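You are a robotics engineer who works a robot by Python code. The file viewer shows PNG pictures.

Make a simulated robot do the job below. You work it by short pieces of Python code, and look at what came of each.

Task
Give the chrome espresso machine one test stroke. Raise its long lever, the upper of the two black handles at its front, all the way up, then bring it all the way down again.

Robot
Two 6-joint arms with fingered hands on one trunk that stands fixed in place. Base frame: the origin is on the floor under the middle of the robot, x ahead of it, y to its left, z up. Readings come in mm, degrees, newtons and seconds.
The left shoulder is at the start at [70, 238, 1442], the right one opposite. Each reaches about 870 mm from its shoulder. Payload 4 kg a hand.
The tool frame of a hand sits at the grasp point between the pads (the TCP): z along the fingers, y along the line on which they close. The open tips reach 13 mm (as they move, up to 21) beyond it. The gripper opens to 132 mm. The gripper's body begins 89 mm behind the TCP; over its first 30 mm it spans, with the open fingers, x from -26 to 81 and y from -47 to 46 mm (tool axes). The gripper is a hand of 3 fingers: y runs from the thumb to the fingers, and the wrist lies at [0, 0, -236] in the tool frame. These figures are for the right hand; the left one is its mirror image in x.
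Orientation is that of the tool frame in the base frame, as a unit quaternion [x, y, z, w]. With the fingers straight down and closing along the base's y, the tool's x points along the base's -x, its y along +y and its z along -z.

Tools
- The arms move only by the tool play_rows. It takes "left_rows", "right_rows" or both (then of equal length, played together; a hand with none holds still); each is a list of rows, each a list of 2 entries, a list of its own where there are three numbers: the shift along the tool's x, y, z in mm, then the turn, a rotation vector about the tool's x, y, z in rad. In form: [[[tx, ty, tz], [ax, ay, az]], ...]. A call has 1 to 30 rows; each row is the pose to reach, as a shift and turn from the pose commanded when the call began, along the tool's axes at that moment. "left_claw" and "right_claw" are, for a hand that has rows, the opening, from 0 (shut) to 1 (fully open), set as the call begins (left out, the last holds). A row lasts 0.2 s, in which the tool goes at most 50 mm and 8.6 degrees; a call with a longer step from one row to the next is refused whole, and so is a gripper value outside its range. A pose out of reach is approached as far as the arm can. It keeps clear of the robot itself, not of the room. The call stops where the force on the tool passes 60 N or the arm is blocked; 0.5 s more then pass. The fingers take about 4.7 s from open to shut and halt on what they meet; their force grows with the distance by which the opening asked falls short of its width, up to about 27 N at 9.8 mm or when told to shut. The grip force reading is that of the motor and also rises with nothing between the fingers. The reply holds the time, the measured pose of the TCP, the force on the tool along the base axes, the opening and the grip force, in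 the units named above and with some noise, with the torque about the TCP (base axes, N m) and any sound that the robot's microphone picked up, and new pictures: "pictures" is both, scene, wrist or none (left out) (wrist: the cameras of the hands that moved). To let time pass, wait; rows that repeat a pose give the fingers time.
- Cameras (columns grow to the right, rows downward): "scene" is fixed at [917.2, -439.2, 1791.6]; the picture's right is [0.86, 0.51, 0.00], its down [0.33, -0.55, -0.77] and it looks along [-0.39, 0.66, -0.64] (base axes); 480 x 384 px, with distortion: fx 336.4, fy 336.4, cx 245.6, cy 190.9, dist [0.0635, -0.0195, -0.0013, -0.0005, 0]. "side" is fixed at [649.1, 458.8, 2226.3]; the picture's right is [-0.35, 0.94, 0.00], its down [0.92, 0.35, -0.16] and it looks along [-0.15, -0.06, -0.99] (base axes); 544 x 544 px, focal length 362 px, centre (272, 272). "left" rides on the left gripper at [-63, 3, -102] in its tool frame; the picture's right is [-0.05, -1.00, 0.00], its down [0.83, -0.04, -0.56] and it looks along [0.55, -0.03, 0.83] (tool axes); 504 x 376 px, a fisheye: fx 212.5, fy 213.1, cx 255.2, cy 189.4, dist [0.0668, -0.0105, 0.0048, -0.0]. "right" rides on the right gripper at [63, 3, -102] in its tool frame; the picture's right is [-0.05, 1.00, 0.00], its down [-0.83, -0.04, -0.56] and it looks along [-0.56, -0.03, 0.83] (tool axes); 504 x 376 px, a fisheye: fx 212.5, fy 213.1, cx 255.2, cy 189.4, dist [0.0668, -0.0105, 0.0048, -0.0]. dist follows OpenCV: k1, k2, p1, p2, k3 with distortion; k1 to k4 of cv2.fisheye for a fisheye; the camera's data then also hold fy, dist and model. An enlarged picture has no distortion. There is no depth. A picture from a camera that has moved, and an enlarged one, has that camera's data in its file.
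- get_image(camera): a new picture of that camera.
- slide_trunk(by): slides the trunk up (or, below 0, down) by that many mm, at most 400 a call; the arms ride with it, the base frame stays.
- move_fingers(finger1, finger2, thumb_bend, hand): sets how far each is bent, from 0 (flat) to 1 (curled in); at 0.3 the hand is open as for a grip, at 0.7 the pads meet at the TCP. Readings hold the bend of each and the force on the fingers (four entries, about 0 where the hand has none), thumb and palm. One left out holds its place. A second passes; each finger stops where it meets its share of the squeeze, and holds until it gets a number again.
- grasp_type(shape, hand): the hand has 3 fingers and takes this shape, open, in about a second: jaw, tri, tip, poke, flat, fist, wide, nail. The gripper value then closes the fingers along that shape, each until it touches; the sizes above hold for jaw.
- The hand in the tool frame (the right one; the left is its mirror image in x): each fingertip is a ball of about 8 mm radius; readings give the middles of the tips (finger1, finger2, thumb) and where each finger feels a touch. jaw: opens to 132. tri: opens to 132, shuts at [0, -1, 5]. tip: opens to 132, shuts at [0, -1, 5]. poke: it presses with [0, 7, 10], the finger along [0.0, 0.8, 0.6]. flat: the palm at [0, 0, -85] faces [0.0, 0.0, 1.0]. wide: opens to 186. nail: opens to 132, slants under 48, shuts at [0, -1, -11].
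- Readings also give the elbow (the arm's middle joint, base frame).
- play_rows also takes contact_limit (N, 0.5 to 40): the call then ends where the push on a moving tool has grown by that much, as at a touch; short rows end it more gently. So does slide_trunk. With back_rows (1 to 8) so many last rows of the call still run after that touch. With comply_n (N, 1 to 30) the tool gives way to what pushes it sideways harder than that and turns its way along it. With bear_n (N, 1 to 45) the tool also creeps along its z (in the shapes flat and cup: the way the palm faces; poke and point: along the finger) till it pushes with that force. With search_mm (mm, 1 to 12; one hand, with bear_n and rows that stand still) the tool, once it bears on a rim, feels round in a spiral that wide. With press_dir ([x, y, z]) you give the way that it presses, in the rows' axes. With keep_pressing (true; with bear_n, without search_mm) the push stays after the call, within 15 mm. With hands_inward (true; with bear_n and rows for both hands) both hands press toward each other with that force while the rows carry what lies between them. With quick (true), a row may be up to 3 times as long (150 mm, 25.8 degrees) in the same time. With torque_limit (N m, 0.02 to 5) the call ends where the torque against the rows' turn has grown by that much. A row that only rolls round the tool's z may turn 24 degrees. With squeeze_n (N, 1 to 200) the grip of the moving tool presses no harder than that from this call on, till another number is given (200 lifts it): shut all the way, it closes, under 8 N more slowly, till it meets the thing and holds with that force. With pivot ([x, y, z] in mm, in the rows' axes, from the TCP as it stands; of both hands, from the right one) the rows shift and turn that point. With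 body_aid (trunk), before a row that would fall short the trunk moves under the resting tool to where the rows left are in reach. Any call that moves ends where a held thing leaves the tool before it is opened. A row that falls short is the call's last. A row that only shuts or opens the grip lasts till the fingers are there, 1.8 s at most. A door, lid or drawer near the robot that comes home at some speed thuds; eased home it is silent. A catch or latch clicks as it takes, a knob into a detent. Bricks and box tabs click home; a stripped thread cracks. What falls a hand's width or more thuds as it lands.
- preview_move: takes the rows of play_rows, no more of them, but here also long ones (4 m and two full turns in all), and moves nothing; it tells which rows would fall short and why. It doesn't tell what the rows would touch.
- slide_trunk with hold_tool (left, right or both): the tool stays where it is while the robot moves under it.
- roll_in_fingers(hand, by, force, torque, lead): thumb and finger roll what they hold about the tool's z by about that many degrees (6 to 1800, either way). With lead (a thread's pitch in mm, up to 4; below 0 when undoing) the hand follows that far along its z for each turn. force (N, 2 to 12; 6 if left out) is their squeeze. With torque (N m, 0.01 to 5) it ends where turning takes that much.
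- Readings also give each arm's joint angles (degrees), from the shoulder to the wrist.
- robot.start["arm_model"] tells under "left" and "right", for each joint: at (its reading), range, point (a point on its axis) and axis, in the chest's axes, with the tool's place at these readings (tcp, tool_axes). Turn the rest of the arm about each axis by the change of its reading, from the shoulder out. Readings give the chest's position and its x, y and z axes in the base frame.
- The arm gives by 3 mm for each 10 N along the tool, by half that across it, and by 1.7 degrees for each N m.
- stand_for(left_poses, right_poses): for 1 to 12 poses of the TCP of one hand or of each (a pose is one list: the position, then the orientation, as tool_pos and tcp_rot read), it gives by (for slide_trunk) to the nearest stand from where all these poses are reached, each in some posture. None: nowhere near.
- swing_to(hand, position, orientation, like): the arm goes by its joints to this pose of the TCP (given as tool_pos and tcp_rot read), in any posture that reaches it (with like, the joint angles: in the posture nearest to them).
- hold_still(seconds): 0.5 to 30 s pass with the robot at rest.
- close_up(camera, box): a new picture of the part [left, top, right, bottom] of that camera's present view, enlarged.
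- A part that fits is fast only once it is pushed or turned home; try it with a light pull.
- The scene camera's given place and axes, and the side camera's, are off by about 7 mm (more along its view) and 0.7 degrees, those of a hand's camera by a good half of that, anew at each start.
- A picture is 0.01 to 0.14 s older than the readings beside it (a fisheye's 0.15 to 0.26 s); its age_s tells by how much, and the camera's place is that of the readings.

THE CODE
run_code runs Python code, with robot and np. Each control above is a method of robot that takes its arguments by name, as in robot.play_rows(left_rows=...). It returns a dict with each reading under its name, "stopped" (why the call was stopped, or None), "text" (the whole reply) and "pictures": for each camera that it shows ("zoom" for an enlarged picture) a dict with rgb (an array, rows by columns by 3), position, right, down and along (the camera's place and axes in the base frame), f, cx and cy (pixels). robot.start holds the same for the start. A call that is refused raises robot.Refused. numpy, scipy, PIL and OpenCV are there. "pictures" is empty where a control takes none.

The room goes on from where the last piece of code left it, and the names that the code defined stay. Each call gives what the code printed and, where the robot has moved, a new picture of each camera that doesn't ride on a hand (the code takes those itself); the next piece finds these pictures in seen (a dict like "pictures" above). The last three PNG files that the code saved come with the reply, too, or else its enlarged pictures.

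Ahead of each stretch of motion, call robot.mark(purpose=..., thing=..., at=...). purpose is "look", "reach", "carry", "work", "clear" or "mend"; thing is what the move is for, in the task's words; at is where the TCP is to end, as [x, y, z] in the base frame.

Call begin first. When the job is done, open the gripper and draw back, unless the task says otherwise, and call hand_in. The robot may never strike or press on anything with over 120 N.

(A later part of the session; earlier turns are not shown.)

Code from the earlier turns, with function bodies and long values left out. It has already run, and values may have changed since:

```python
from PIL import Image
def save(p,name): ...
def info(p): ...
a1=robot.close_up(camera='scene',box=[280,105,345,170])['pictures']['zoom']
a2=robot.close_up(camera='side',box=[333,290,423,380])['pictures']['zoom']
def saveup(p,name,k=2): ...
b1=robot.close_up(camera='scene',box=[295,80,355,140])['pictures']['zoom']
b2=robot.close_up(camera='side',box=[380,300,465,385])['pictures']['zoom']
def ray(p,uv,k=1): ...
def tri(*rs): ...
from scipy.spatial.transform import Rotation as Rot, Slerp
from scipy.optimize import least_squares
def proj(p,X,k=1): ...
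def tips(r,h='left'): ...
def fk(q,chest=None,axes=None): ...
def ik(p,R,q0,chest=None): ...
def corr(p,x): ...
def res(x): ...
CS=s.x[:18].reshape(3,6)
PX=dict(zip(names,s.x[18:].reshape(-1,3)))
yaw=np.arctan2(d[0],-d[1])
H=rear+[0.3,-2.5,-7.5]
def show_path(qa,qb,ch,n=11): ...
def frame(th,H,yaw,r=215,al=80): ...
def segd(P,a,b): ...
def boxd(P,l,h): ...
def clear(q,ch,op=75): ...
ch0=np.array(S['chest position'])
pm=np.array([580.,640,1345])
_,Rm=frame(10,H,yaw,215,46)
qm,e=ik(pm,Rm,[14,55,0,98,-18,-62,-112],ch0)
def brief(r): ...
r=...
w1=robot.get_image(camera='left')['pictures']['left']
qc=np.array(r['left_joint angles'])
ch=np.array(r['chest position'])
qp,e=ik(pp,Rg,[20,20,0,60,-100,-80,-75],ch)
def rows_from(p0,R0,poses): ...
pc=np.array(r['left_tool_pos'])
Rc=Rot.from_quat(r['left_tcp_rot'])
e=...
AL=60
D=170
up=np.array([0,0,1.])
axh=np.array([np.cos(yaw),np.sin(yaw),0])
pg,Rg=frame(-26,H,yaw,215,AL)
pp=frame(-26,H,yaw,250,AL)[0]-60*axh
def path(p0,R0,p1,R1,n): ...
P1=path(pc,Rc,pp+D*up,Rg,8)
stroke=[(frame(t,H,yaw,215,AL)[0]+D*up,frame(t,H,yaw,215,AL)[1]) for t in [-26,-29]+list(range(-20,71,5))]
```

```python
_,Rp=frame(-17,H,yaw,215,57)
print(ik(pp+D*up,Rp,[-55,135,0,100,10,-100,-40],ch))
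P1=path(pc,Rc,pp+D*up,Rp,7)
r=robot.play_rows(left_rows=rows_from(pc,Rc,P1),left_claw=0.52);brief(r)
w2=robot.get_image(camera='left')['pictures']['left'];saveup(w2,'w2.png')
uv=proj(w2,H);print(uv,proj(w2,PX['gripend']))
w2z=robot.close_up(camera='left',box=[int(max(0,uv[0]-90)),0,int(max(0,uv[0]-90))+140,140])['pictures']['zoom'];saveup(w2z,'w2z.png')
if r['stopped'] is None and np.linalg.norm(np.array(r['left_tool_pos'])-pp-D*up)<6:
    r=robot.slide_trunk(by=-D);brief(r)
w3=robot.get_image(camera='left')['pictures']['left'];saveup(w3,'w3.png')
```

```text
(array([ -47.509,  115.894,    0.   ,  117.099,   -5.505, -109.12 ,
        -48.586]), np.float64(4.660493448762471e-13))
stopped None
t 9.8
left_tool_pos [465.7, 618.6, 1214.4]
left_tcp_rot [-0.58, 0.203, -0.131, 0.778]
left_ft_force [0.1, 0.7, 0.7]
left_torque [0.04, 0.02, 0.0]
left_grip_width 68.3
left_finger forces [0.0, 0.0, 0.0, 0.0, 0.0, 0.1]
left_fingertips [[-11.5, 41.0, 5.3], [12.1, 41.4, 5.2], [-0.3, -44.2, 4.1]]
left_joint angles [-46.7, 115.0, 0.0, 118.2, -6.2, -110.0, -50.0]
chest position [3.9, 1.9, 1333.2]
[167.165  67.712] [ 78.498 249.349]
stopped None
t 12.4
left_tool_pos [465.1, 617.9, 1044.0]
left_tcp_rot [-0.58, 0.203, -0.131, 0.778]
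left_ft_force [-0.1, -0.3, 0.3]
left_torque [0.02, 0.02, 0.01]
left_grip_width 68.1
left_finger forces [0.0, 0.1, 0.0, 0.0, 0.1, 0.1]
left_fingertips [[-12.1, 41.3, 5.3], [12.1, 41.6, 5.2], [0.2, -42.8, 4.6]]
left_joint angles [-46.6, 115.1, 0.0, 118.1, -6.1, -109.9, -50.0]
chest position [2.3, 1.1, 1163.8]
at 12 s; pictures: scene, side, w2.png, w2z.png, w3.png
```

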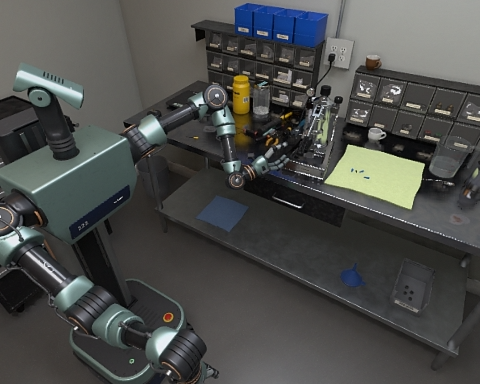

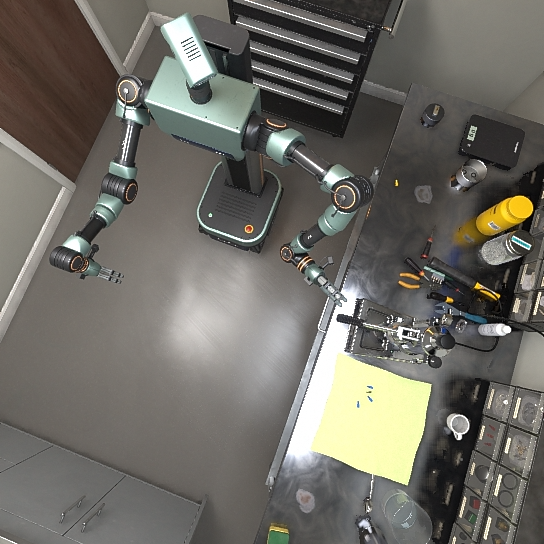

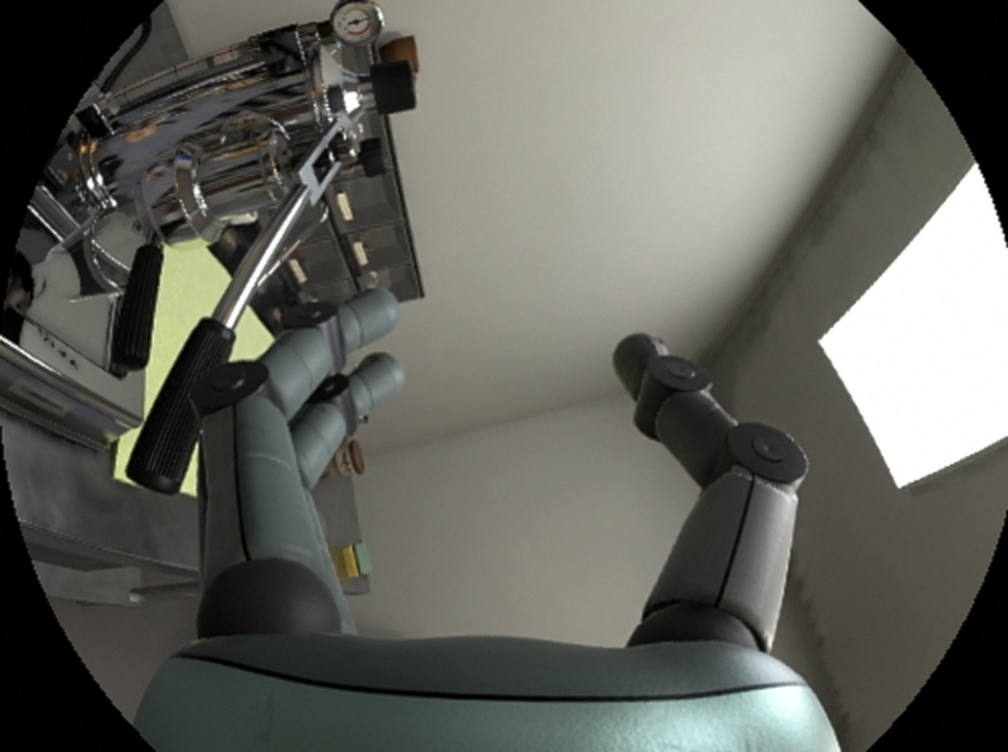

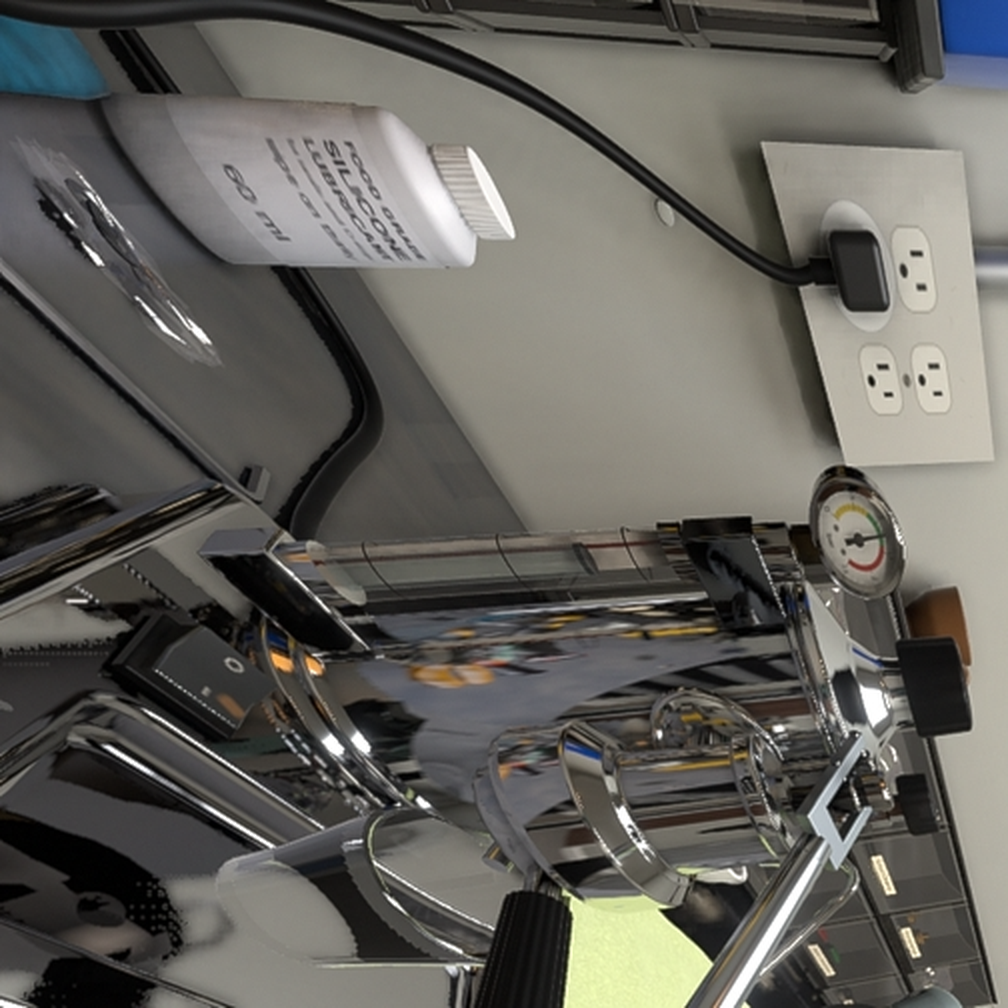

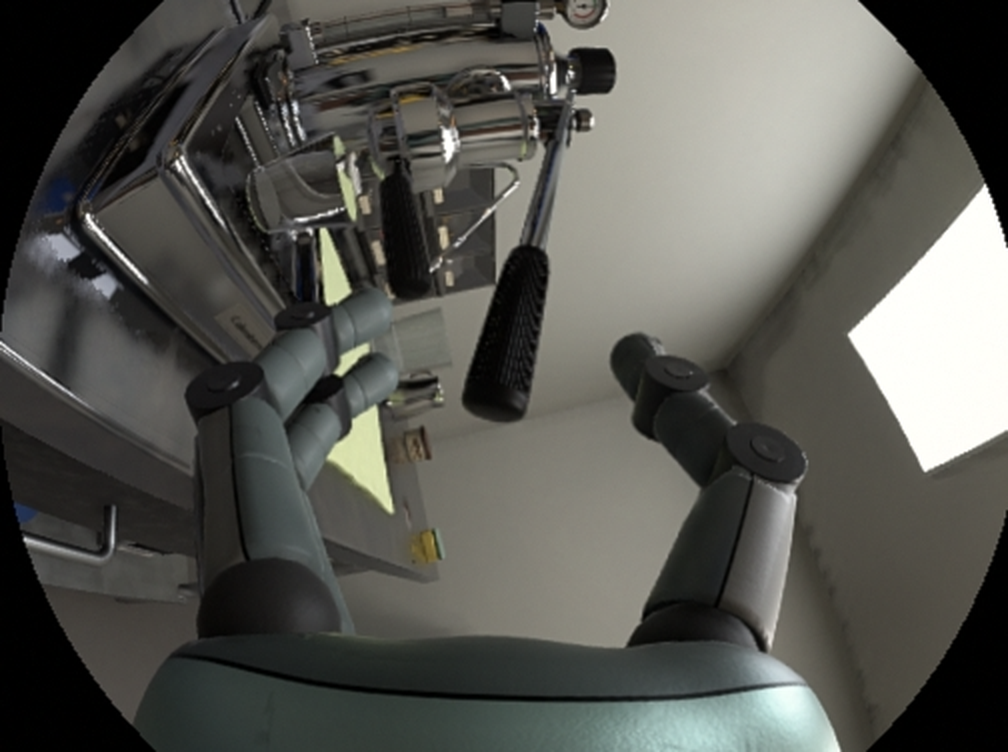

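```python
from PIL import ImageDraw
w3a=robot.close_up(camera='left',box=[250,25,320,95])['pictures']['zoom']
w3b=robot.close_up(camera='left',box=[170,70,340,240])['pictures']['zoom']
s3=robot.close_up(camera='side',box=[305,265,395,355])['pictures']['zoom']
def overlay(p,name,pts,k=2,gam=1):
    a=(255*(np.asarray(p['rgb'])/255.)**gam).astype(np.uint8)
    im=Image.fromarray(a);im=im.resize((im.width*k,im.height*k),Image.LANCZOS);d=ImageDraw.Draw(im)
    for X in pts:
        u,v=proj(p,X,k);d.ellipse([u-4,v-4,u+4,v+4],outline='red',width=2)
    im.save(name)
d=PX['gripend']-H;th0=np.degrees(np.arcsin(d[2]/np.linalg.norm(d)));print(th0,np.linalg.norm(d))
L=[frame(th0,H,yaw,x)[0] for x in (0,60,160,215,246)]+[PX['pfend']]
overlay(w3a,'w3a.png',L+[PX['rearL'],PX['forkL']],gam=.7);overlay(w3b,'w3b.png',L+list(tips(r)),gam=.6);overlay(corr(s3,CS[1]),'s3.png',L+list(tips(r)))
print(tri(ray(w2,(153,480),2),ray(w3,(493,403),2)),tri(ray(w2,(219,326),2),ray(w3,(531,251),2)),tri(ray(w2,(128,360),2),ray(w3,(410,285),2)))
print(tri(ray(w2z,(809,817),2),ray(corr(b2,CS[1]),(242,339),2),ray(corr(b1,CS[0]),(316,453),2)))
```

```text
-25.41186346900749 246.05994393636055
(array([ 526.859,  638.366, 1041.614]), [0.9, 0.9]) (array([ 519.098,  712.839, 1081.341]), [0.3, 0.3]) (array([ 521.351,  710.247, 1017.012]), [1.6, 1.6])
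(array([ 496.18 ,  796.725, 1133.352]), [0.6, 0.8, 0.2])
at 12 s; pictures: w3a.png, w3b.png, s3.png
```

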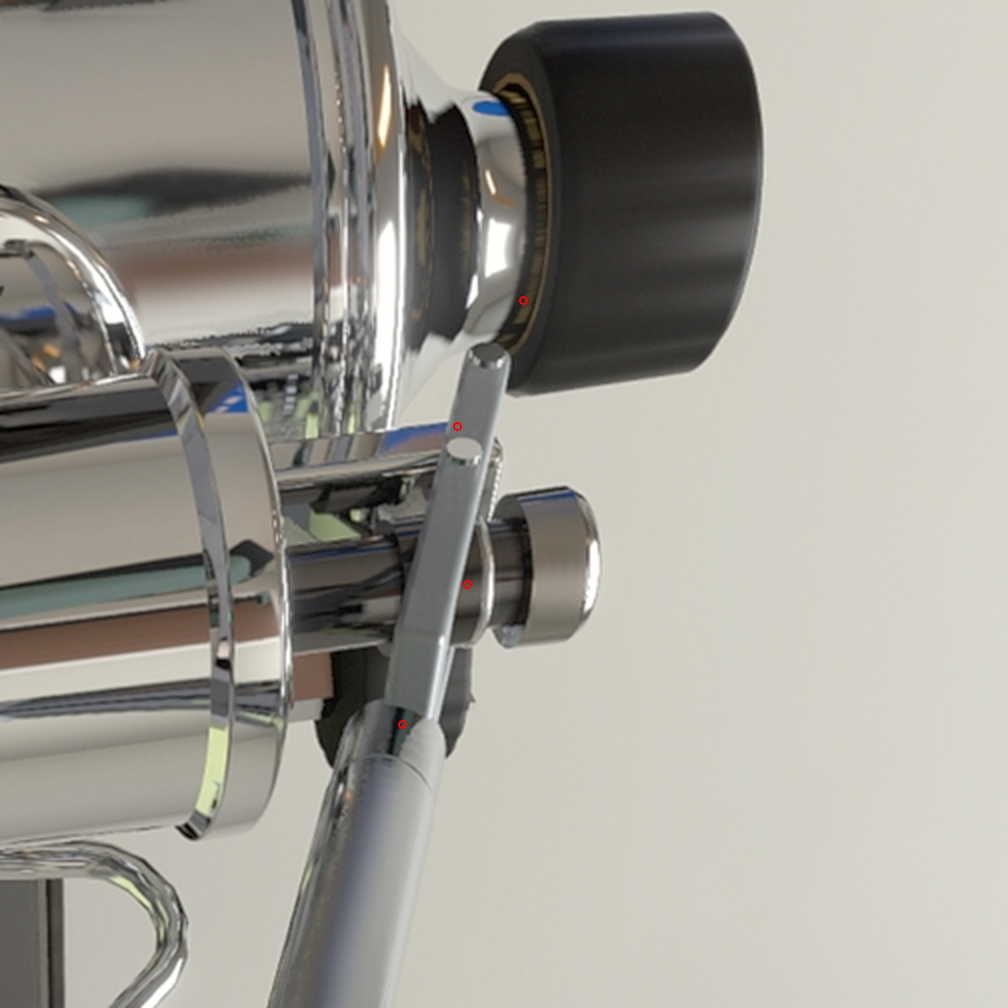

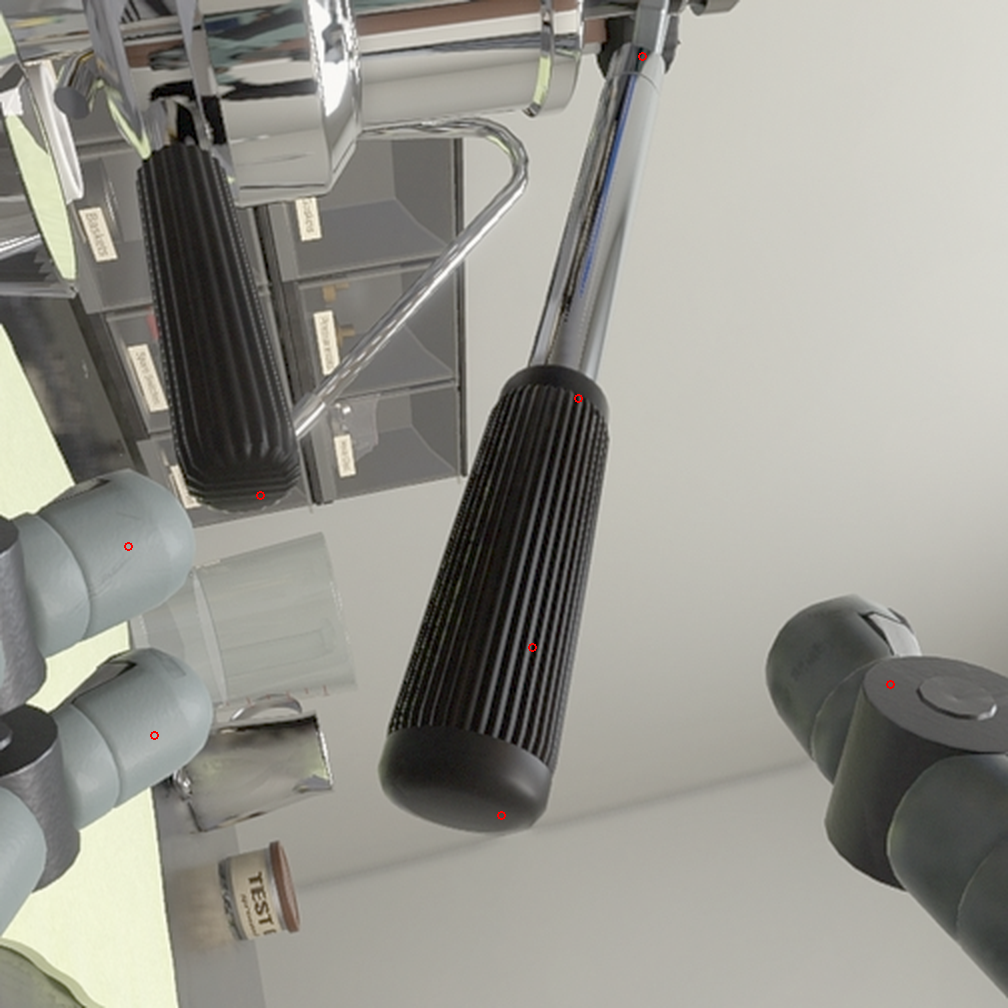

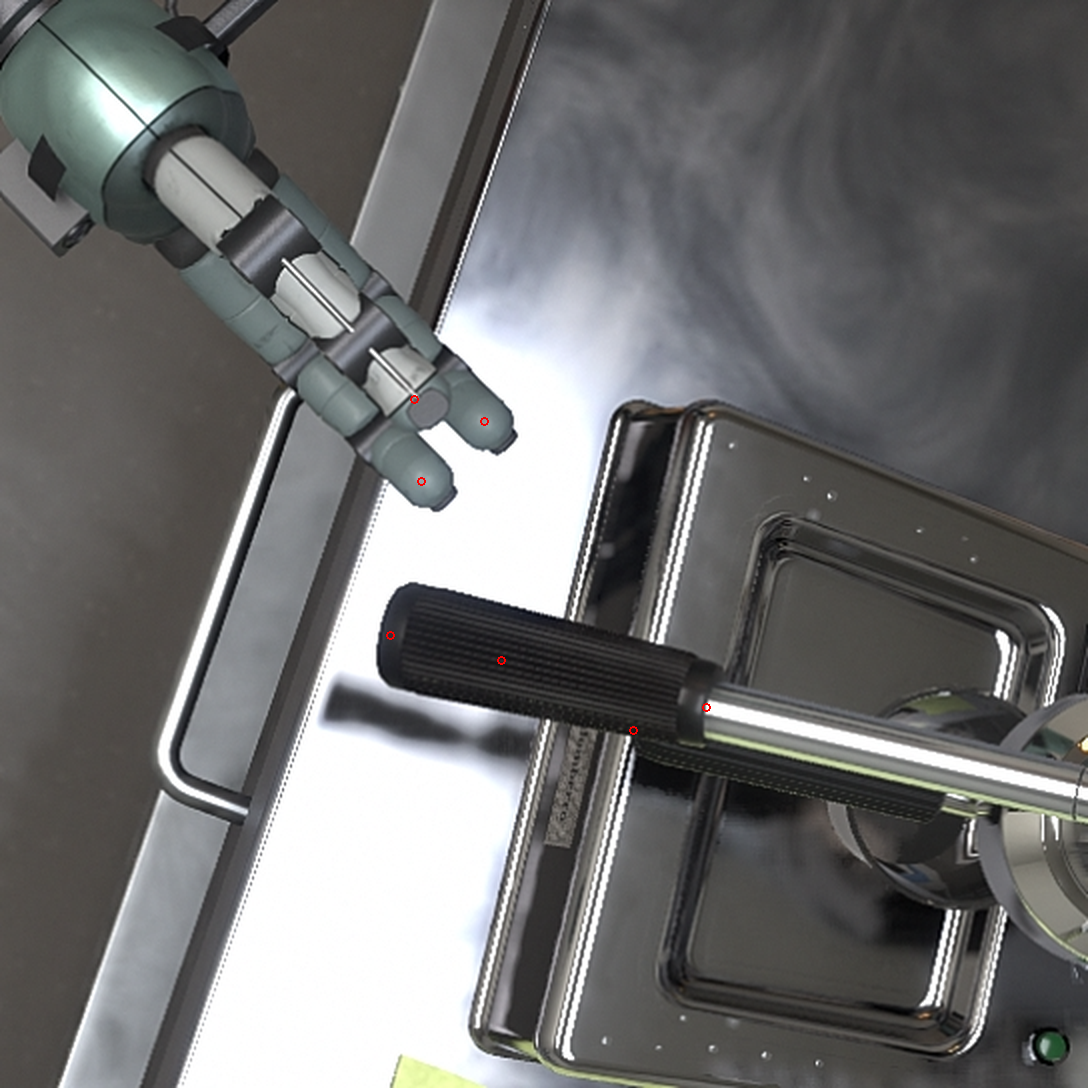

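```python
def hit(rr,off=0):
    o,d=rr;return o+d*((H+off*axh-o)@axh)/(d@axh)-off*axh
print('rear pin',hit(ray(w3a,(487,355),2),-16),'piston pin',hit(ray(w3a,(463,450),2),-16),'cap',hit(ray(w3a,(590,565),2)))
for uv in ((467,775),(553,395),(632,80)):
    X=hit(ray(w3b,uv,2));d=X-H;print(X,np.degrees(np.arcsin(d[2]/np.linalg.norm(d))),np.linalg.norm(d))
```

```text
rear pin [ 506.329  836.728 1148.323] piston pin [ 507.884  819.552 1139.227] cap [ 507.89   819.477 1159.529]
[ 524.425  636.734 1042.808] -27.02568707720753 240.2614549643806
[ 517.987  707.881 1078.714] -27.195405908622188 160.31032094230375
[ 510.655  788.921 1121.522] -26.45223885672026 68.3759409285675
at 12 s; pictures: none, as the robot has not moved
```

```python
cap=tri(ray(corr(a1,CS[0]),(551,14),2),ray(corr(a2,CS[1]),(958,530),2))[0];print(cap)
T=tips(r)
obs=[(w3a,(586,565),cap),(w2z,(809,817),PX['forkL']),(w2z,(836,867),PX['forkR']),(w3b,(125,540),T[0]),(w3b,(150,712),T[1]),(w3b,(840,668),T[2]),(w2z,(233,664),PX['swO'])]
def f(x): return np.r_[np.concatenate([(proj(corr(p,x),X,2)-uv)/2/p['f']*np.linalg.norm(X-p['position'])/1.5 for p,uv,X in obs]),x/np.array([3,3,3,.4,.4,.4])]
s=least_squares(f,np.zeros(6));CW=s.x;print(CW,s.fun.round(1))
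A=corr(w3a,CW);B=corr(w3b,CW)
print('rear pin',hit(ray(A,(487,355),2),-16),'piston pin',hit(ray(A,(463,450),2),-16))
o,d=ray(corr(b2,CS[1]),(489,458),2);print('side pin',o+d*(1152-o[2])/d[2])
for uv in ((467,775),(553,395),(632,80)):
    X=hit(ray(B,uv,2));d=X-H;print(X,np.degrees(np.arcsin(d[2]/np.linalg.norm(d))),np.linalg.norm(d))
```

```text
[ 506.816  829.871 1164.357]
[-5.634 -8.441  3.643 -1.009  0.031  0.463] [-0.5 -1.4  2.8  0.6  2.8  1.6 -0.5 -0.8 -0.7 -0.2 -0.7  0.1 -1.5  0.3
 -1.9 -2.8  1.2 -2.5  0.1  1.2]
rear pin [ 505.435  846.619 1153.496] piston pin [ 507.107  828.131 1144.129]
side pin [ 504.379  852.051 1152.   ]
[ 524.759  633.041 1045.666] -26.025182358773 242.30299091317664
[ 517.964  708.139 1081.885] -26.219412297946068 158.65327894592514
[ 510.172  794.262 1125.405] -25.44480165273323 61.85388668198229
at 12 s; pictures: none, as the robot has not moved
```

```python
H=np.array([505.3,848.5,1152.]);TH0=-26.4;RG=217
def gp(th,H_=None,r_=None):
    p,R=frame(th,H if H_ is None else H_,yaw,RG if r_ is None else r_,AL);return p-R.apply([0,0,4.5]),R
cmd=(pp.copy(),Rp)
pg,Rg=gp(TH0)
meas=(np.array(r['left_tool_pos']),Rot.from_quat(r['left_tcp_rot']))
P=path(meas[0],meas[1],pg,Rg,6)
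print(robot.preview_move(left_rows=rows_from(*meas,P))['text'])
r=robot.play_rows(left_rows=rows_from(*meas,P));brief(r);print(pg,Rg.as_quat())
w4=robot.get_image(camera='left')['pictures']['left'];overlay(w4,'w4.png',[],gam=.7)
s4=robot.close_up(camera='side',box=[305,275,395,365])['pictures']['zoom'];overlay(corr(s4,CS[1]),'s4.png',list(tips(r)))
```

```text
every row is in reach
left fingertips at the last pose, as now bent (base frame): [[512.0, 680.0, 1020.0], [533.0, 671.0, 1015.0], [525.0, 637.0, 1093.0]]
stopped None
t 14.0
left_tool_pos [520.6, 653.7, 1053.4]
left_tcp_rot [-0.518, 0.193, -0.1, 0.828]
left_ft_force [0.2, -0.8, -0.2]
left_torque [-0.01, 0.01, 0.01]
left_grip_width 68.1
left_finger forces [0.1, 0.0, 0.0, 0.1, 0.0, 0.1]
left_fingertips [[-12.1, 41.3, 5.3], [12.1, 41.6, 5.2], [0.2, -42.8, 4.6]]
left_joint angles [-60.3, 132.5, 0.0, 99.1, 8.4, -106.6, -38.4]
chest position [4.0, 0.7, 1163.4]
[ 520.888  651.242 1053.781] [-0.518  0.197 -0.099  0.826]
at 14 s; pictures: scene, side, w4.png, s4.png
```

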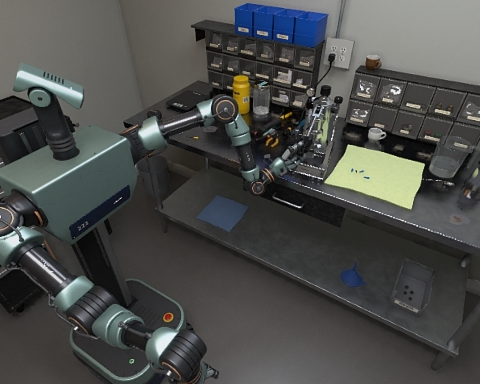

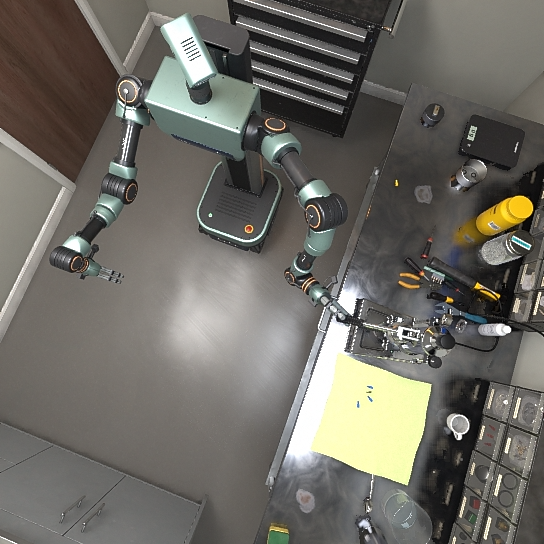

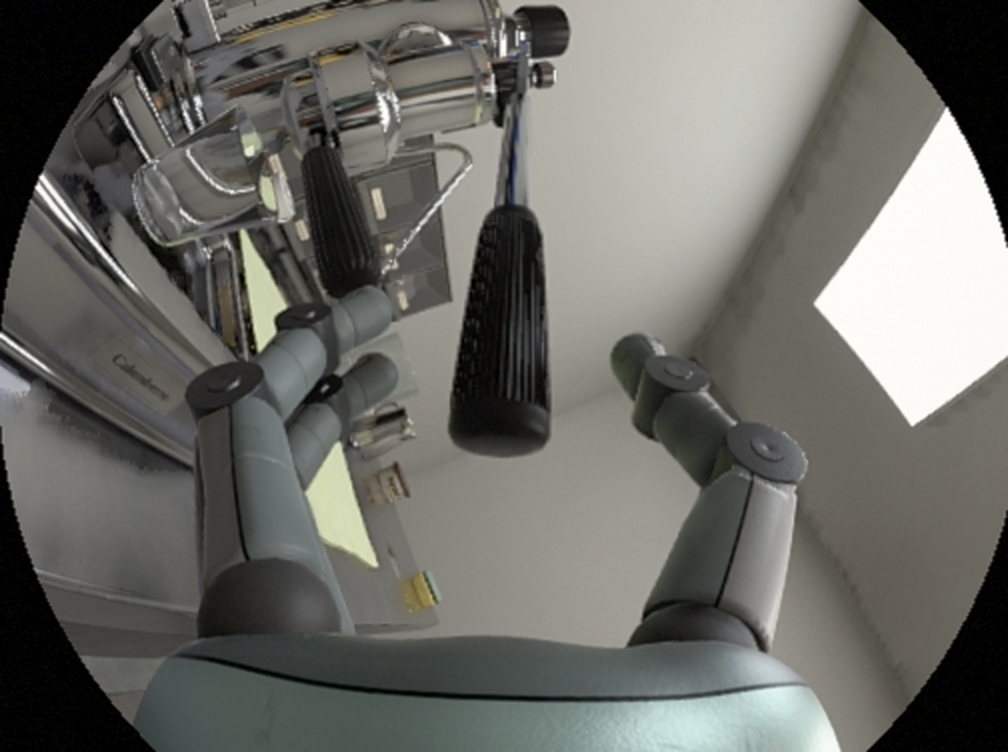

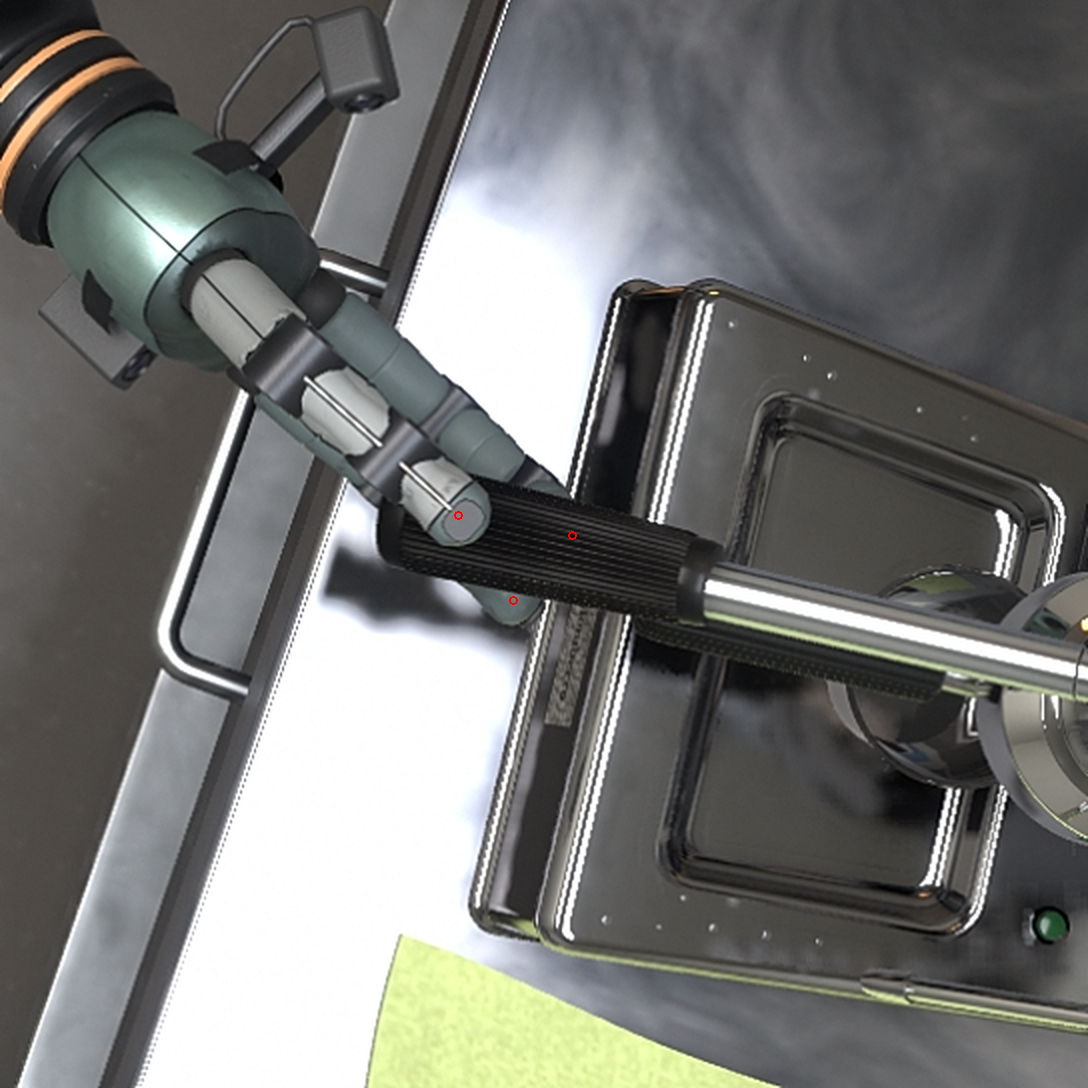

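```python
g0=(np.array(r['left_tool_pos']),Rot.from_quat(r['left_tcp_rot']))
r=robot.play_rows(left_rows=[[[0,0,0],[0,0,0]]]*2,left_claw=0.0);print(r['text'])
w5=robot.get_image(camera='left')['pictures']['left'];overlay(w5,'w5.png',[],gam=.7)
w5a=robot.close_up(camera='left',box=[225,5,295,75])['pictures']['zoom'];overlay(w5a,'w5a.png',[],gam=.7)
s5=robot.close_up(camera='side',box=[305,275,395,365])['pictures']['zoom'];overlay(corr(s5,CS[1]),'s5.png',list(tips(r)))
```

```text
t: 16.7
left_tool_pos: [520.4, 653.6, 1055.8]
left_tcp_rot: [-0.517, 0.191, -0.1, 0.828]
left_ft_force: [1.3, 0.5, 2.6]
left_mean force: [-0.04, -0.09, 0.61]
left_torque: [-0.02, -0.04, 0.05]
left_grip_width: 21.6
left_finger_force: 26.7
left_shape: jaw
left_bend: [0.64, 0.65, 0.64]
left_finger forces: [13.5, 10.7, 0.0, 0.1, 25.4, 0.0]
left_fingertips: [[-11.9, 19.4, 5.3], [12.6, 17.1, 5.1], [-0.6, -19.3, 3.9]]
left_touch: [[-8.8, 13.7, 6.1], [7.9, 13.4, 2.8], [0.1, -12.6, 3.6]]
left_joint angles: [-60.2, 132.6, 0.0, 99.0, 8.5, -106.5, -38.4]
left_elbow: [273.8, 471.0, 1245.8]
right_tool_pos: [656.9, -236.6, 881.5]
right_tcp_rot: [0.0, 1.0, -0.001, -0.002]
right_ft_force: [-0.6, -0.2, -0.2]
right_mean force: [-0.04, 0.01, 0.14]
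right_torque: [0.01, 0.02, -0.01]
right_grip_width: 132.1
right_finger_force: 0.1
right_shape: jaw
right_bend: [0.3, 0.3, 0.3]
right_finger forces: [0.1, 0.0, 0.1, 0.1, 0.0, 0.0]
right_fingertips: [[12.1, 73.8, 5.5], [-12.3, 74.0, 5.4], [0.0, -74.4, 4.5]]
right_joint angles: [56.9, 0.0, 0.0, 58.1, -0.1, -114.9, -90.0]
right_elbow: [352.6, -237.2, 1013.8]
left joints allow a turn about the tool's z of: [130.0, -210.0]
trunk travel left (down, up): [-609.0, 331.0]
chest position: [2.8, 0.2, 1163.1]
chest axes: [[1.0, 0.0, -0.003], [0.0, 1.0, -0.0007], [0.003, 0.0007, 1.0]]
at 17 s; pictures: scene, side, w5.png, w5a.png, s5.png
```

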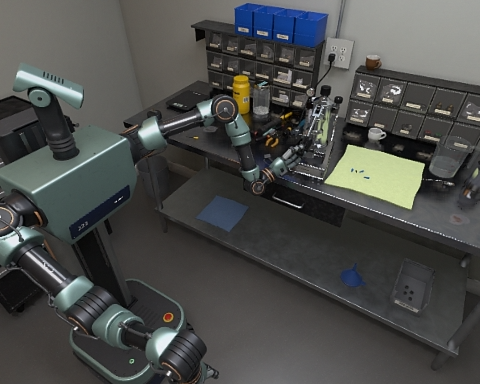

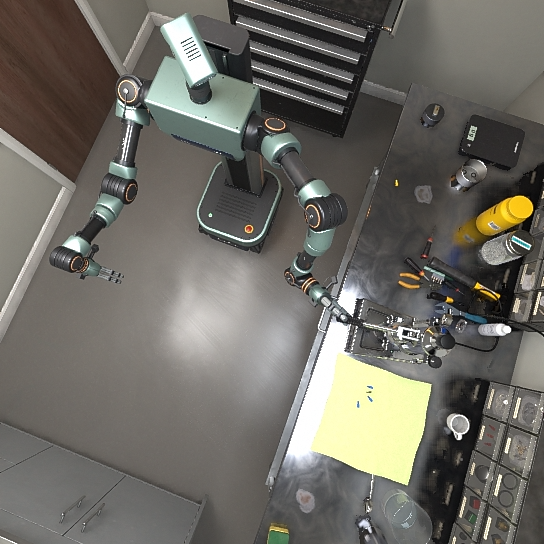

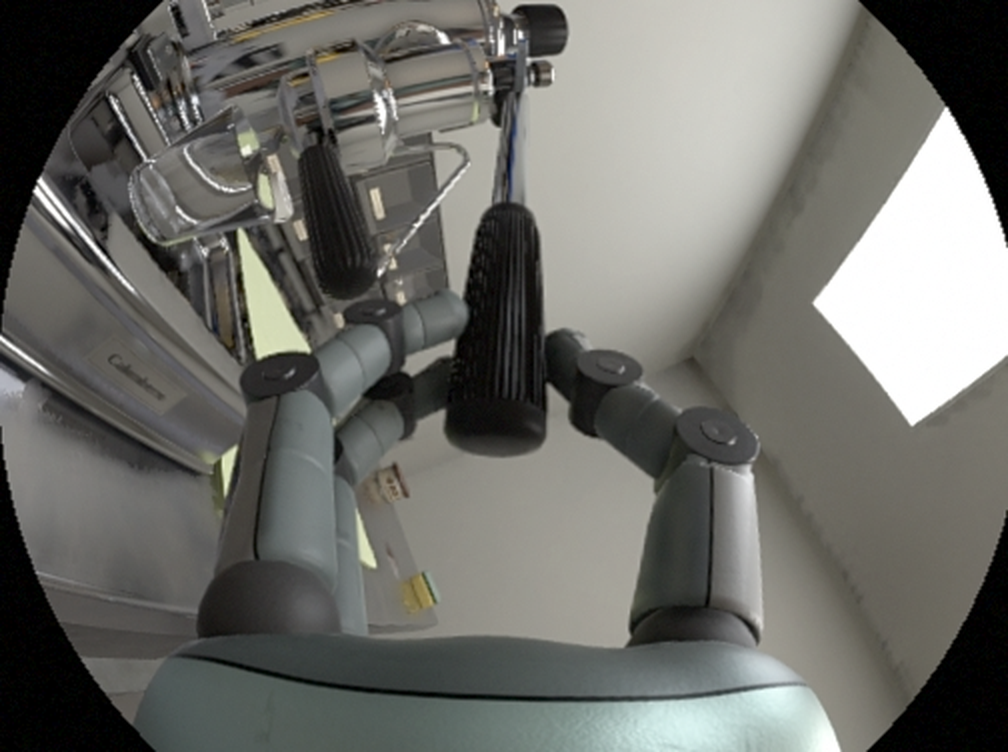

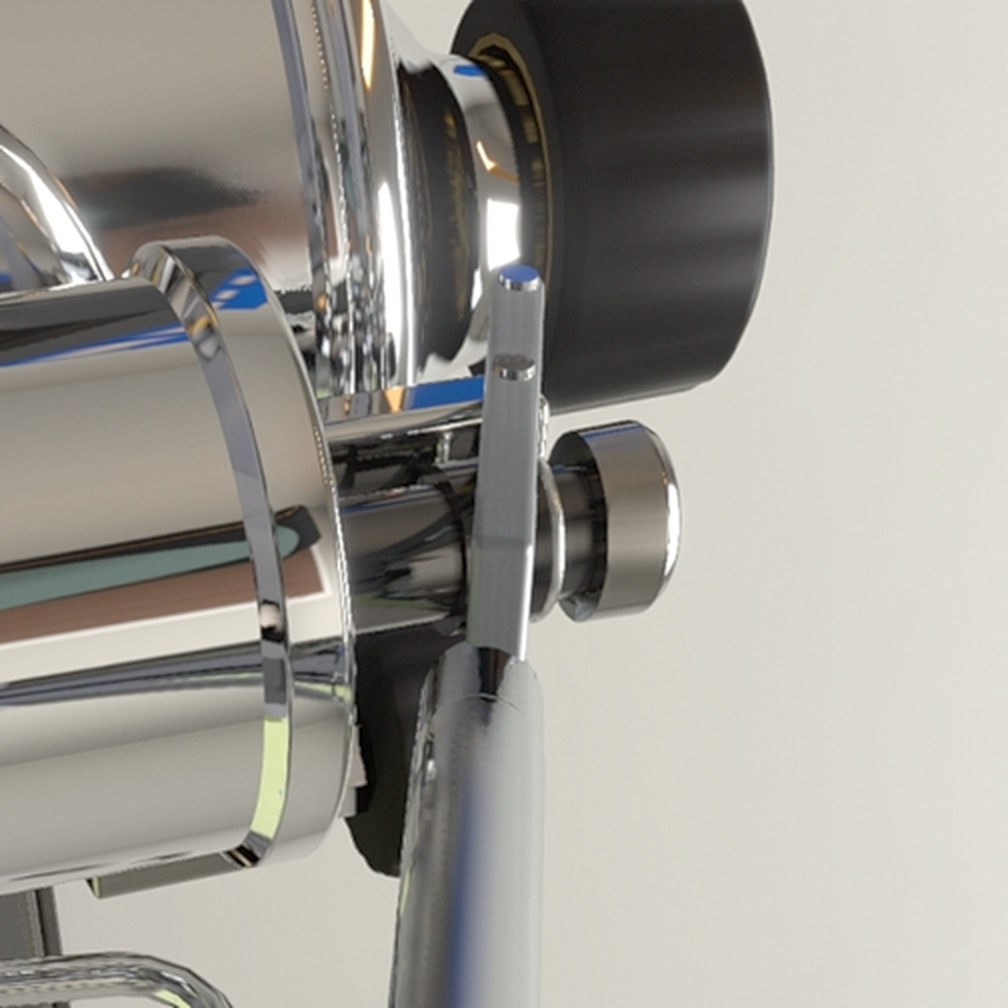

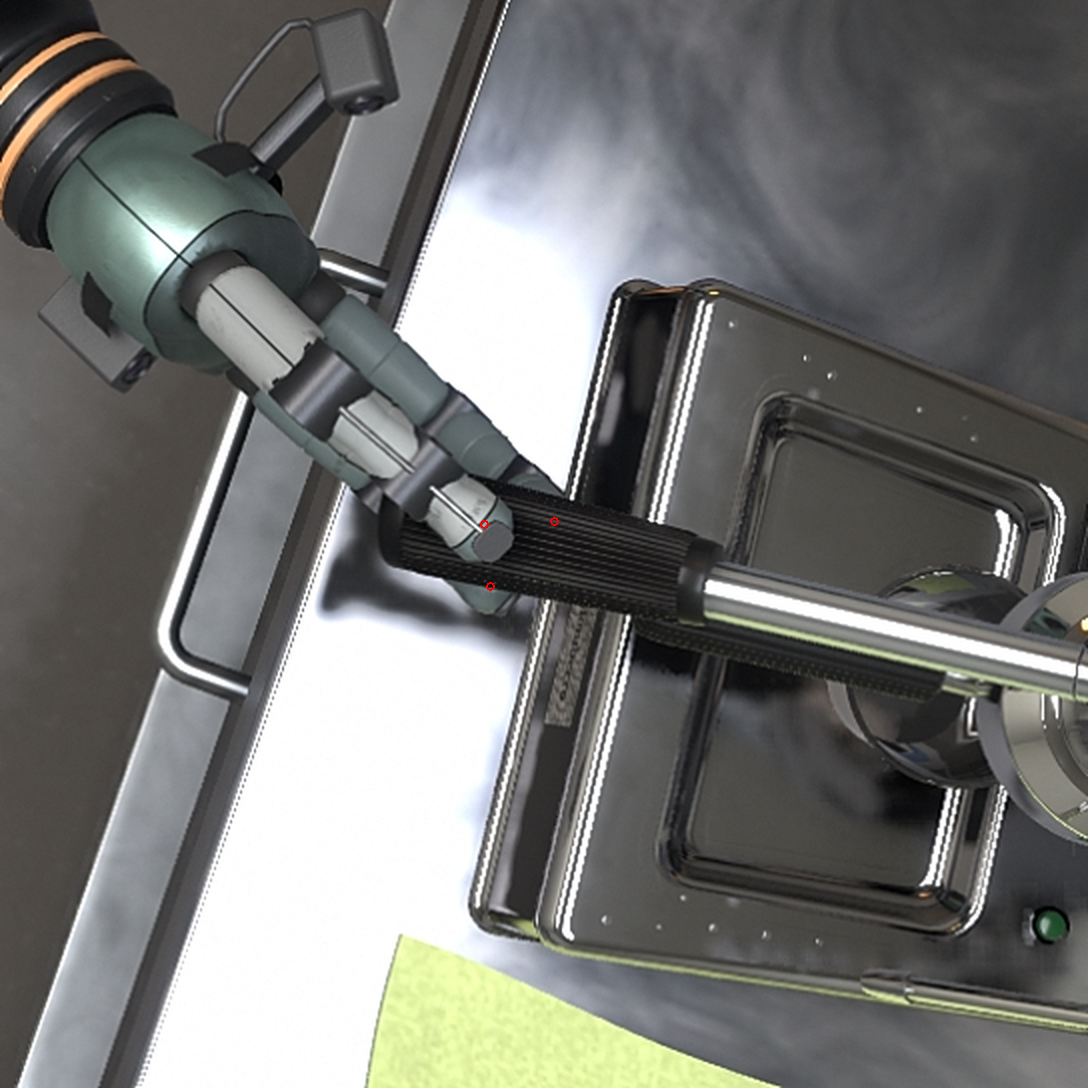

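```python
def pose(r): return np.array(r['left_tool_pos']),Rot.from_quat(r['left_tcp_rot'])
ht=g0[1].inv().apply(H-g0[0]);at_=g0[1].inv().apply(-axh)
def arc(angs,shift=np.zeros(3)):
    out=[]
    for a in angs:
        rv=at_*np.radians(a);R=Rot.from_rotvec(rv)
        out.append([(ht-R.apply(ht)+R.apply(shift)*a/angs[-1]).tolist(),rv.tolist()])
    return out
fw=np.array([np.sin(yaw),-np.cos(yaw),0])
log=[]
def state(r):
    p,R=pose(r);c=p+R.apply([0,0,4.5])-H;th=np.arctan2(c[2],c@fw);u=np.cos(th)*fw+np.sin(th)*up;n=-np.sin(th)*fw+np.cos(th)*up;F=np.array(r['left_ft_force'])
    log.append(r)
    print('t',r['t'],'stopped',r['stopped'],'| th %.1f r %.1f lat %.1f'%(np.degrees(th),np.hypot(c[2],c@fw),c@axh),'| F rad %.1f tan %.1f lat %.1f'%(F@u,F@n,F@axh),'T',r['left_torque'])
    print('  ',p,r['left_grip_width'],r['left_finger forces'],r['left_fingertips'],r.get('left_touch'),r['left_joint angles'],[l for l in r['text'].split('\n') if 'sound' in l.lower() or 'heard' in l.lower()])
state(r)
robot.mark(purpose='work',thing='raise the long lever all the way up',at=gp(50)[0].round(0).tolist())
r=robot.play_rows(left_rows=arc([1,2.5,4.5,7,10,13,16,19,22,25,27]));state(r)
def look(tag):
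    w=robot.get_image(camera='left')['pictures']['left'];overlay(w,f'w{tag}.png',[],gam=.7)
    wa=robot.close_up(camera='left',box=[225,5,295,75])['pictures']['zoom'];overlay(wa,f'w{tag}a.png',[],k=1,gam=.7)
    s=robot.close_up(camera='scene',box=[255,65,375,195])['pictures']['zoom'];overlay(corr(s,CS[0]),f's{tag}.png',[])
    return w,wa,s
v6=look(6)
```

```text
t 16.7 stopped None | th -26.2 r 213.9 lat -0.3 | F rad -1.5 tan 2.2 lat 1.3 T [-0.02, -0.04, 0.05]
   [ 520.4  653.6 1055.8] 21.6 [13.5, 10.7, 0.0, 0.1, 25.4, 0.0] [[-11.9, 19.4, 5.3], [12.6, 17.1, 5.1], [-0.6, -19.3, 3.9]] [[-8.8, 13.7, 6.1], [7.9, 13.4, 2.8], [0.1, -12.6, 3.6]] [-60.2, 132.6, 0.0, 99.0, 8.5, -106.5, -38.4] []
t 19.3 stopped None | th 0.2 r 215.9 lat -0.1 | F rad 1.4 tan -4.6 lat -2.9 T [-0.06, 0.06, 0.08]
   [ 522.8  629.4 1152.9] 21.5 [17.5, 12.6, 0.0, 0.0, 23.8, 0.0] [[-12.6, 19.8, 4.5], [11.9, 18.9, 4.9], [0.2, -17.5, 3.1]] [[-9.7, 16.4, 5.9], [9.3, 14.8, 2.6], [0.2, -10.8, 3.4]] [-21.8, 125.5, 0.0, 114.8, 24.4, -89.5, -55.3] []
at 19 s; pictures: scene, side, w6.png, w6a.png, s6.png
```

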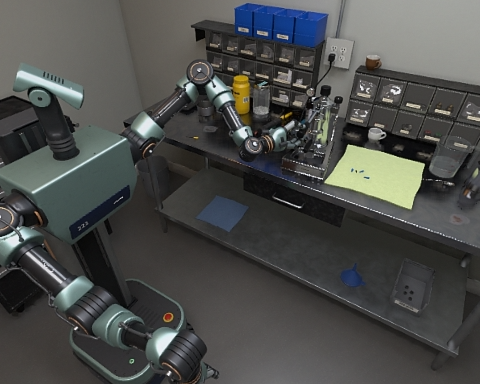

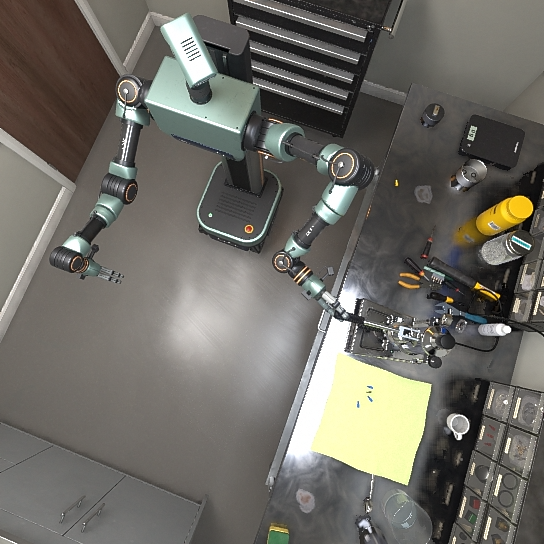

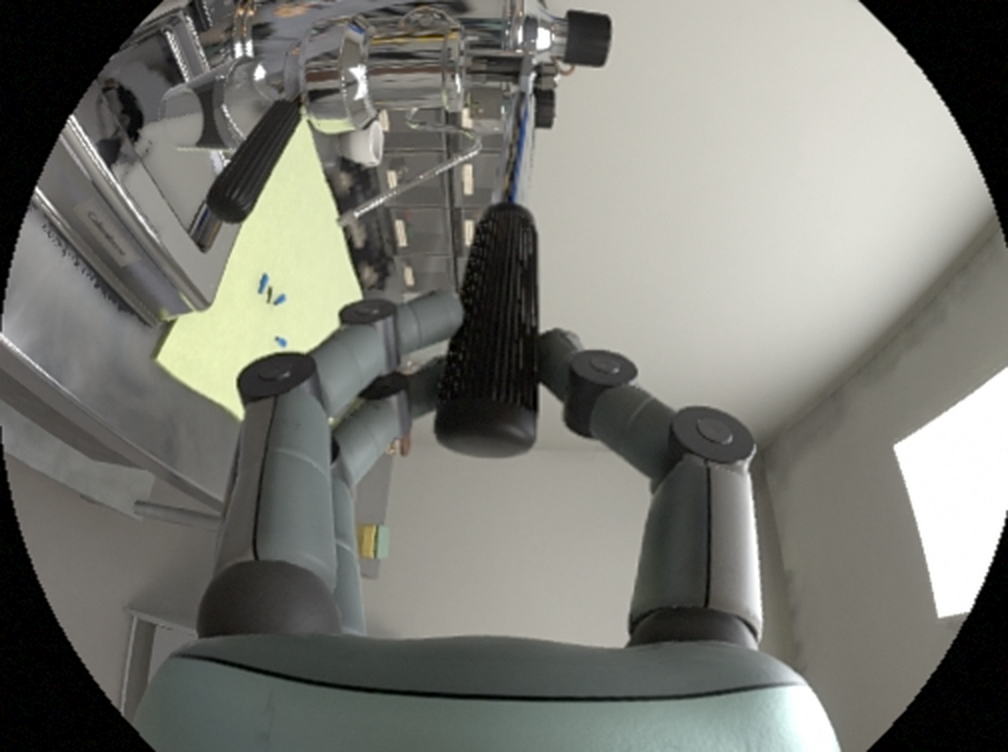

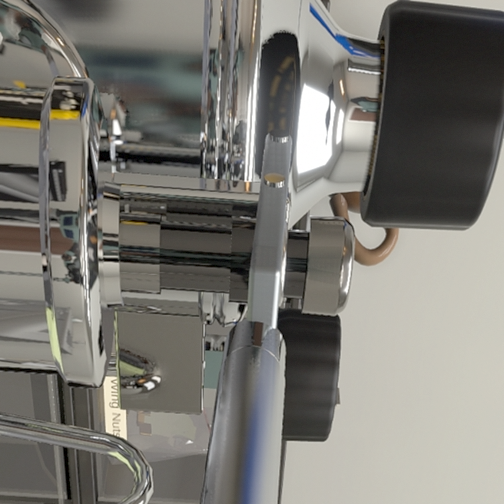

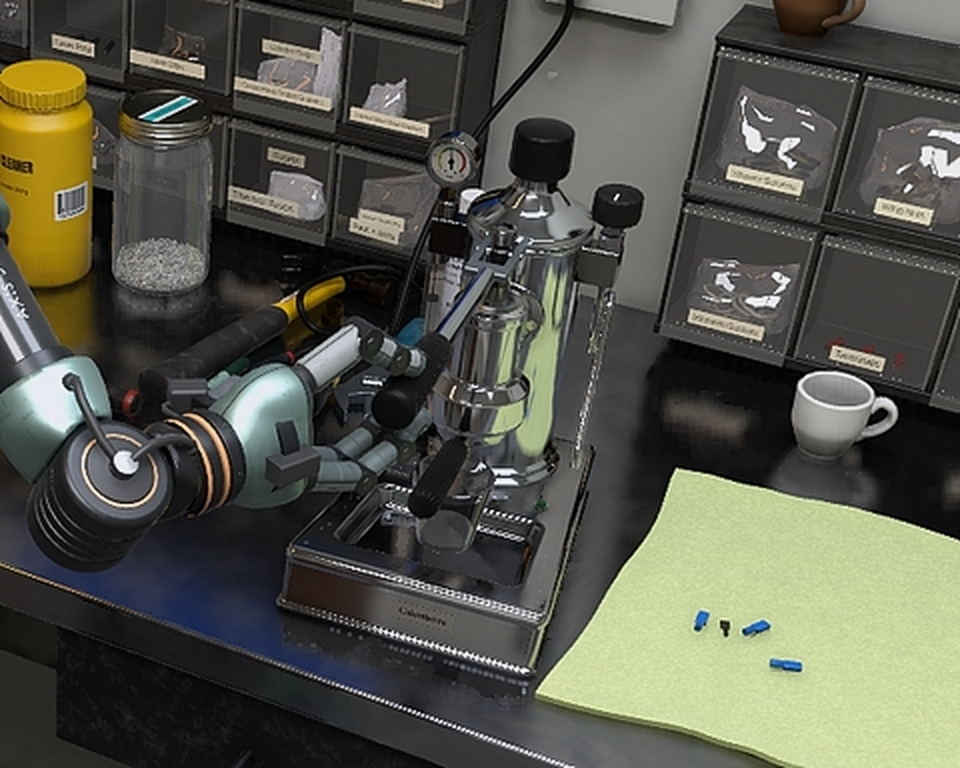

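```python
rows=arc(list(np.arange(1,31)*2.0))
print(robot.preview_move(left_rows=rows)['text'])
r=robot.play_rows(left_rows=rows,contact_limit=9);state(r);print(r['text'][:400])
v7=look(7)
```

```text
every row is in reach
left fingertips at the last pose, as now bent (base frame): [[508.0, 726.0, 1323.0], [530.0, 723.0, 1334.0], [515.0, 755.0, 1348.0]]
t 28.2 stopped stopped in row 28 (left hand): the force on the tool changed by as much as was asked; the commanded pose now lies on the row's line, as far along as the tool got | th 52.4 r 221.4 lat 0.0 | F rad 1.8 tan -4.9 lat 0.5 T [0.08, 0.12, 0.02]
   [ 515.5  711.3 1330.5] 21.5 [16.9, 14.9, 0.0, 0.1, 24.0, 0.0] [[-12.1, 19.2, 4.1], [11.9, 18.9, 4.9], [0.2, -15.4, 2.8]] [[-9.0, 17.5, 5.7], [8.6, 15.1, 2.7], [0.1, -10.9, 4.3]] [-8.3, 137.8, 0.0, 58.7, 113.2, -65.1, -113.8] []
t: 28.2
left_tool_pos: [515.5, 711.3, 1330.5]
left_tcp_rot: [0.921, -0.039, 0.229, -0.313]
left_ft_force: [0.9, -4.9, -1.6]
left_torque: [0.08, 0.12, 0.02]
left_grip_width: 21.5
left_finger_force: 26.8
left_shape: jaw
left_bend: [0.63, 0.64, 0.65]
left_finger forces: [16.9, 14.9, 0.0, 0.1, 24.0, 0.0]
left_fingertips: [[-12.1, 19.2, 4.1], [11.9, 18.9, 4.9], [0.2, -15.4, 2.8]]
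left_touch: [[-9.0, 17
at 28 s; pictures: scene, side, w7.png, w7a.png, s7.png
```

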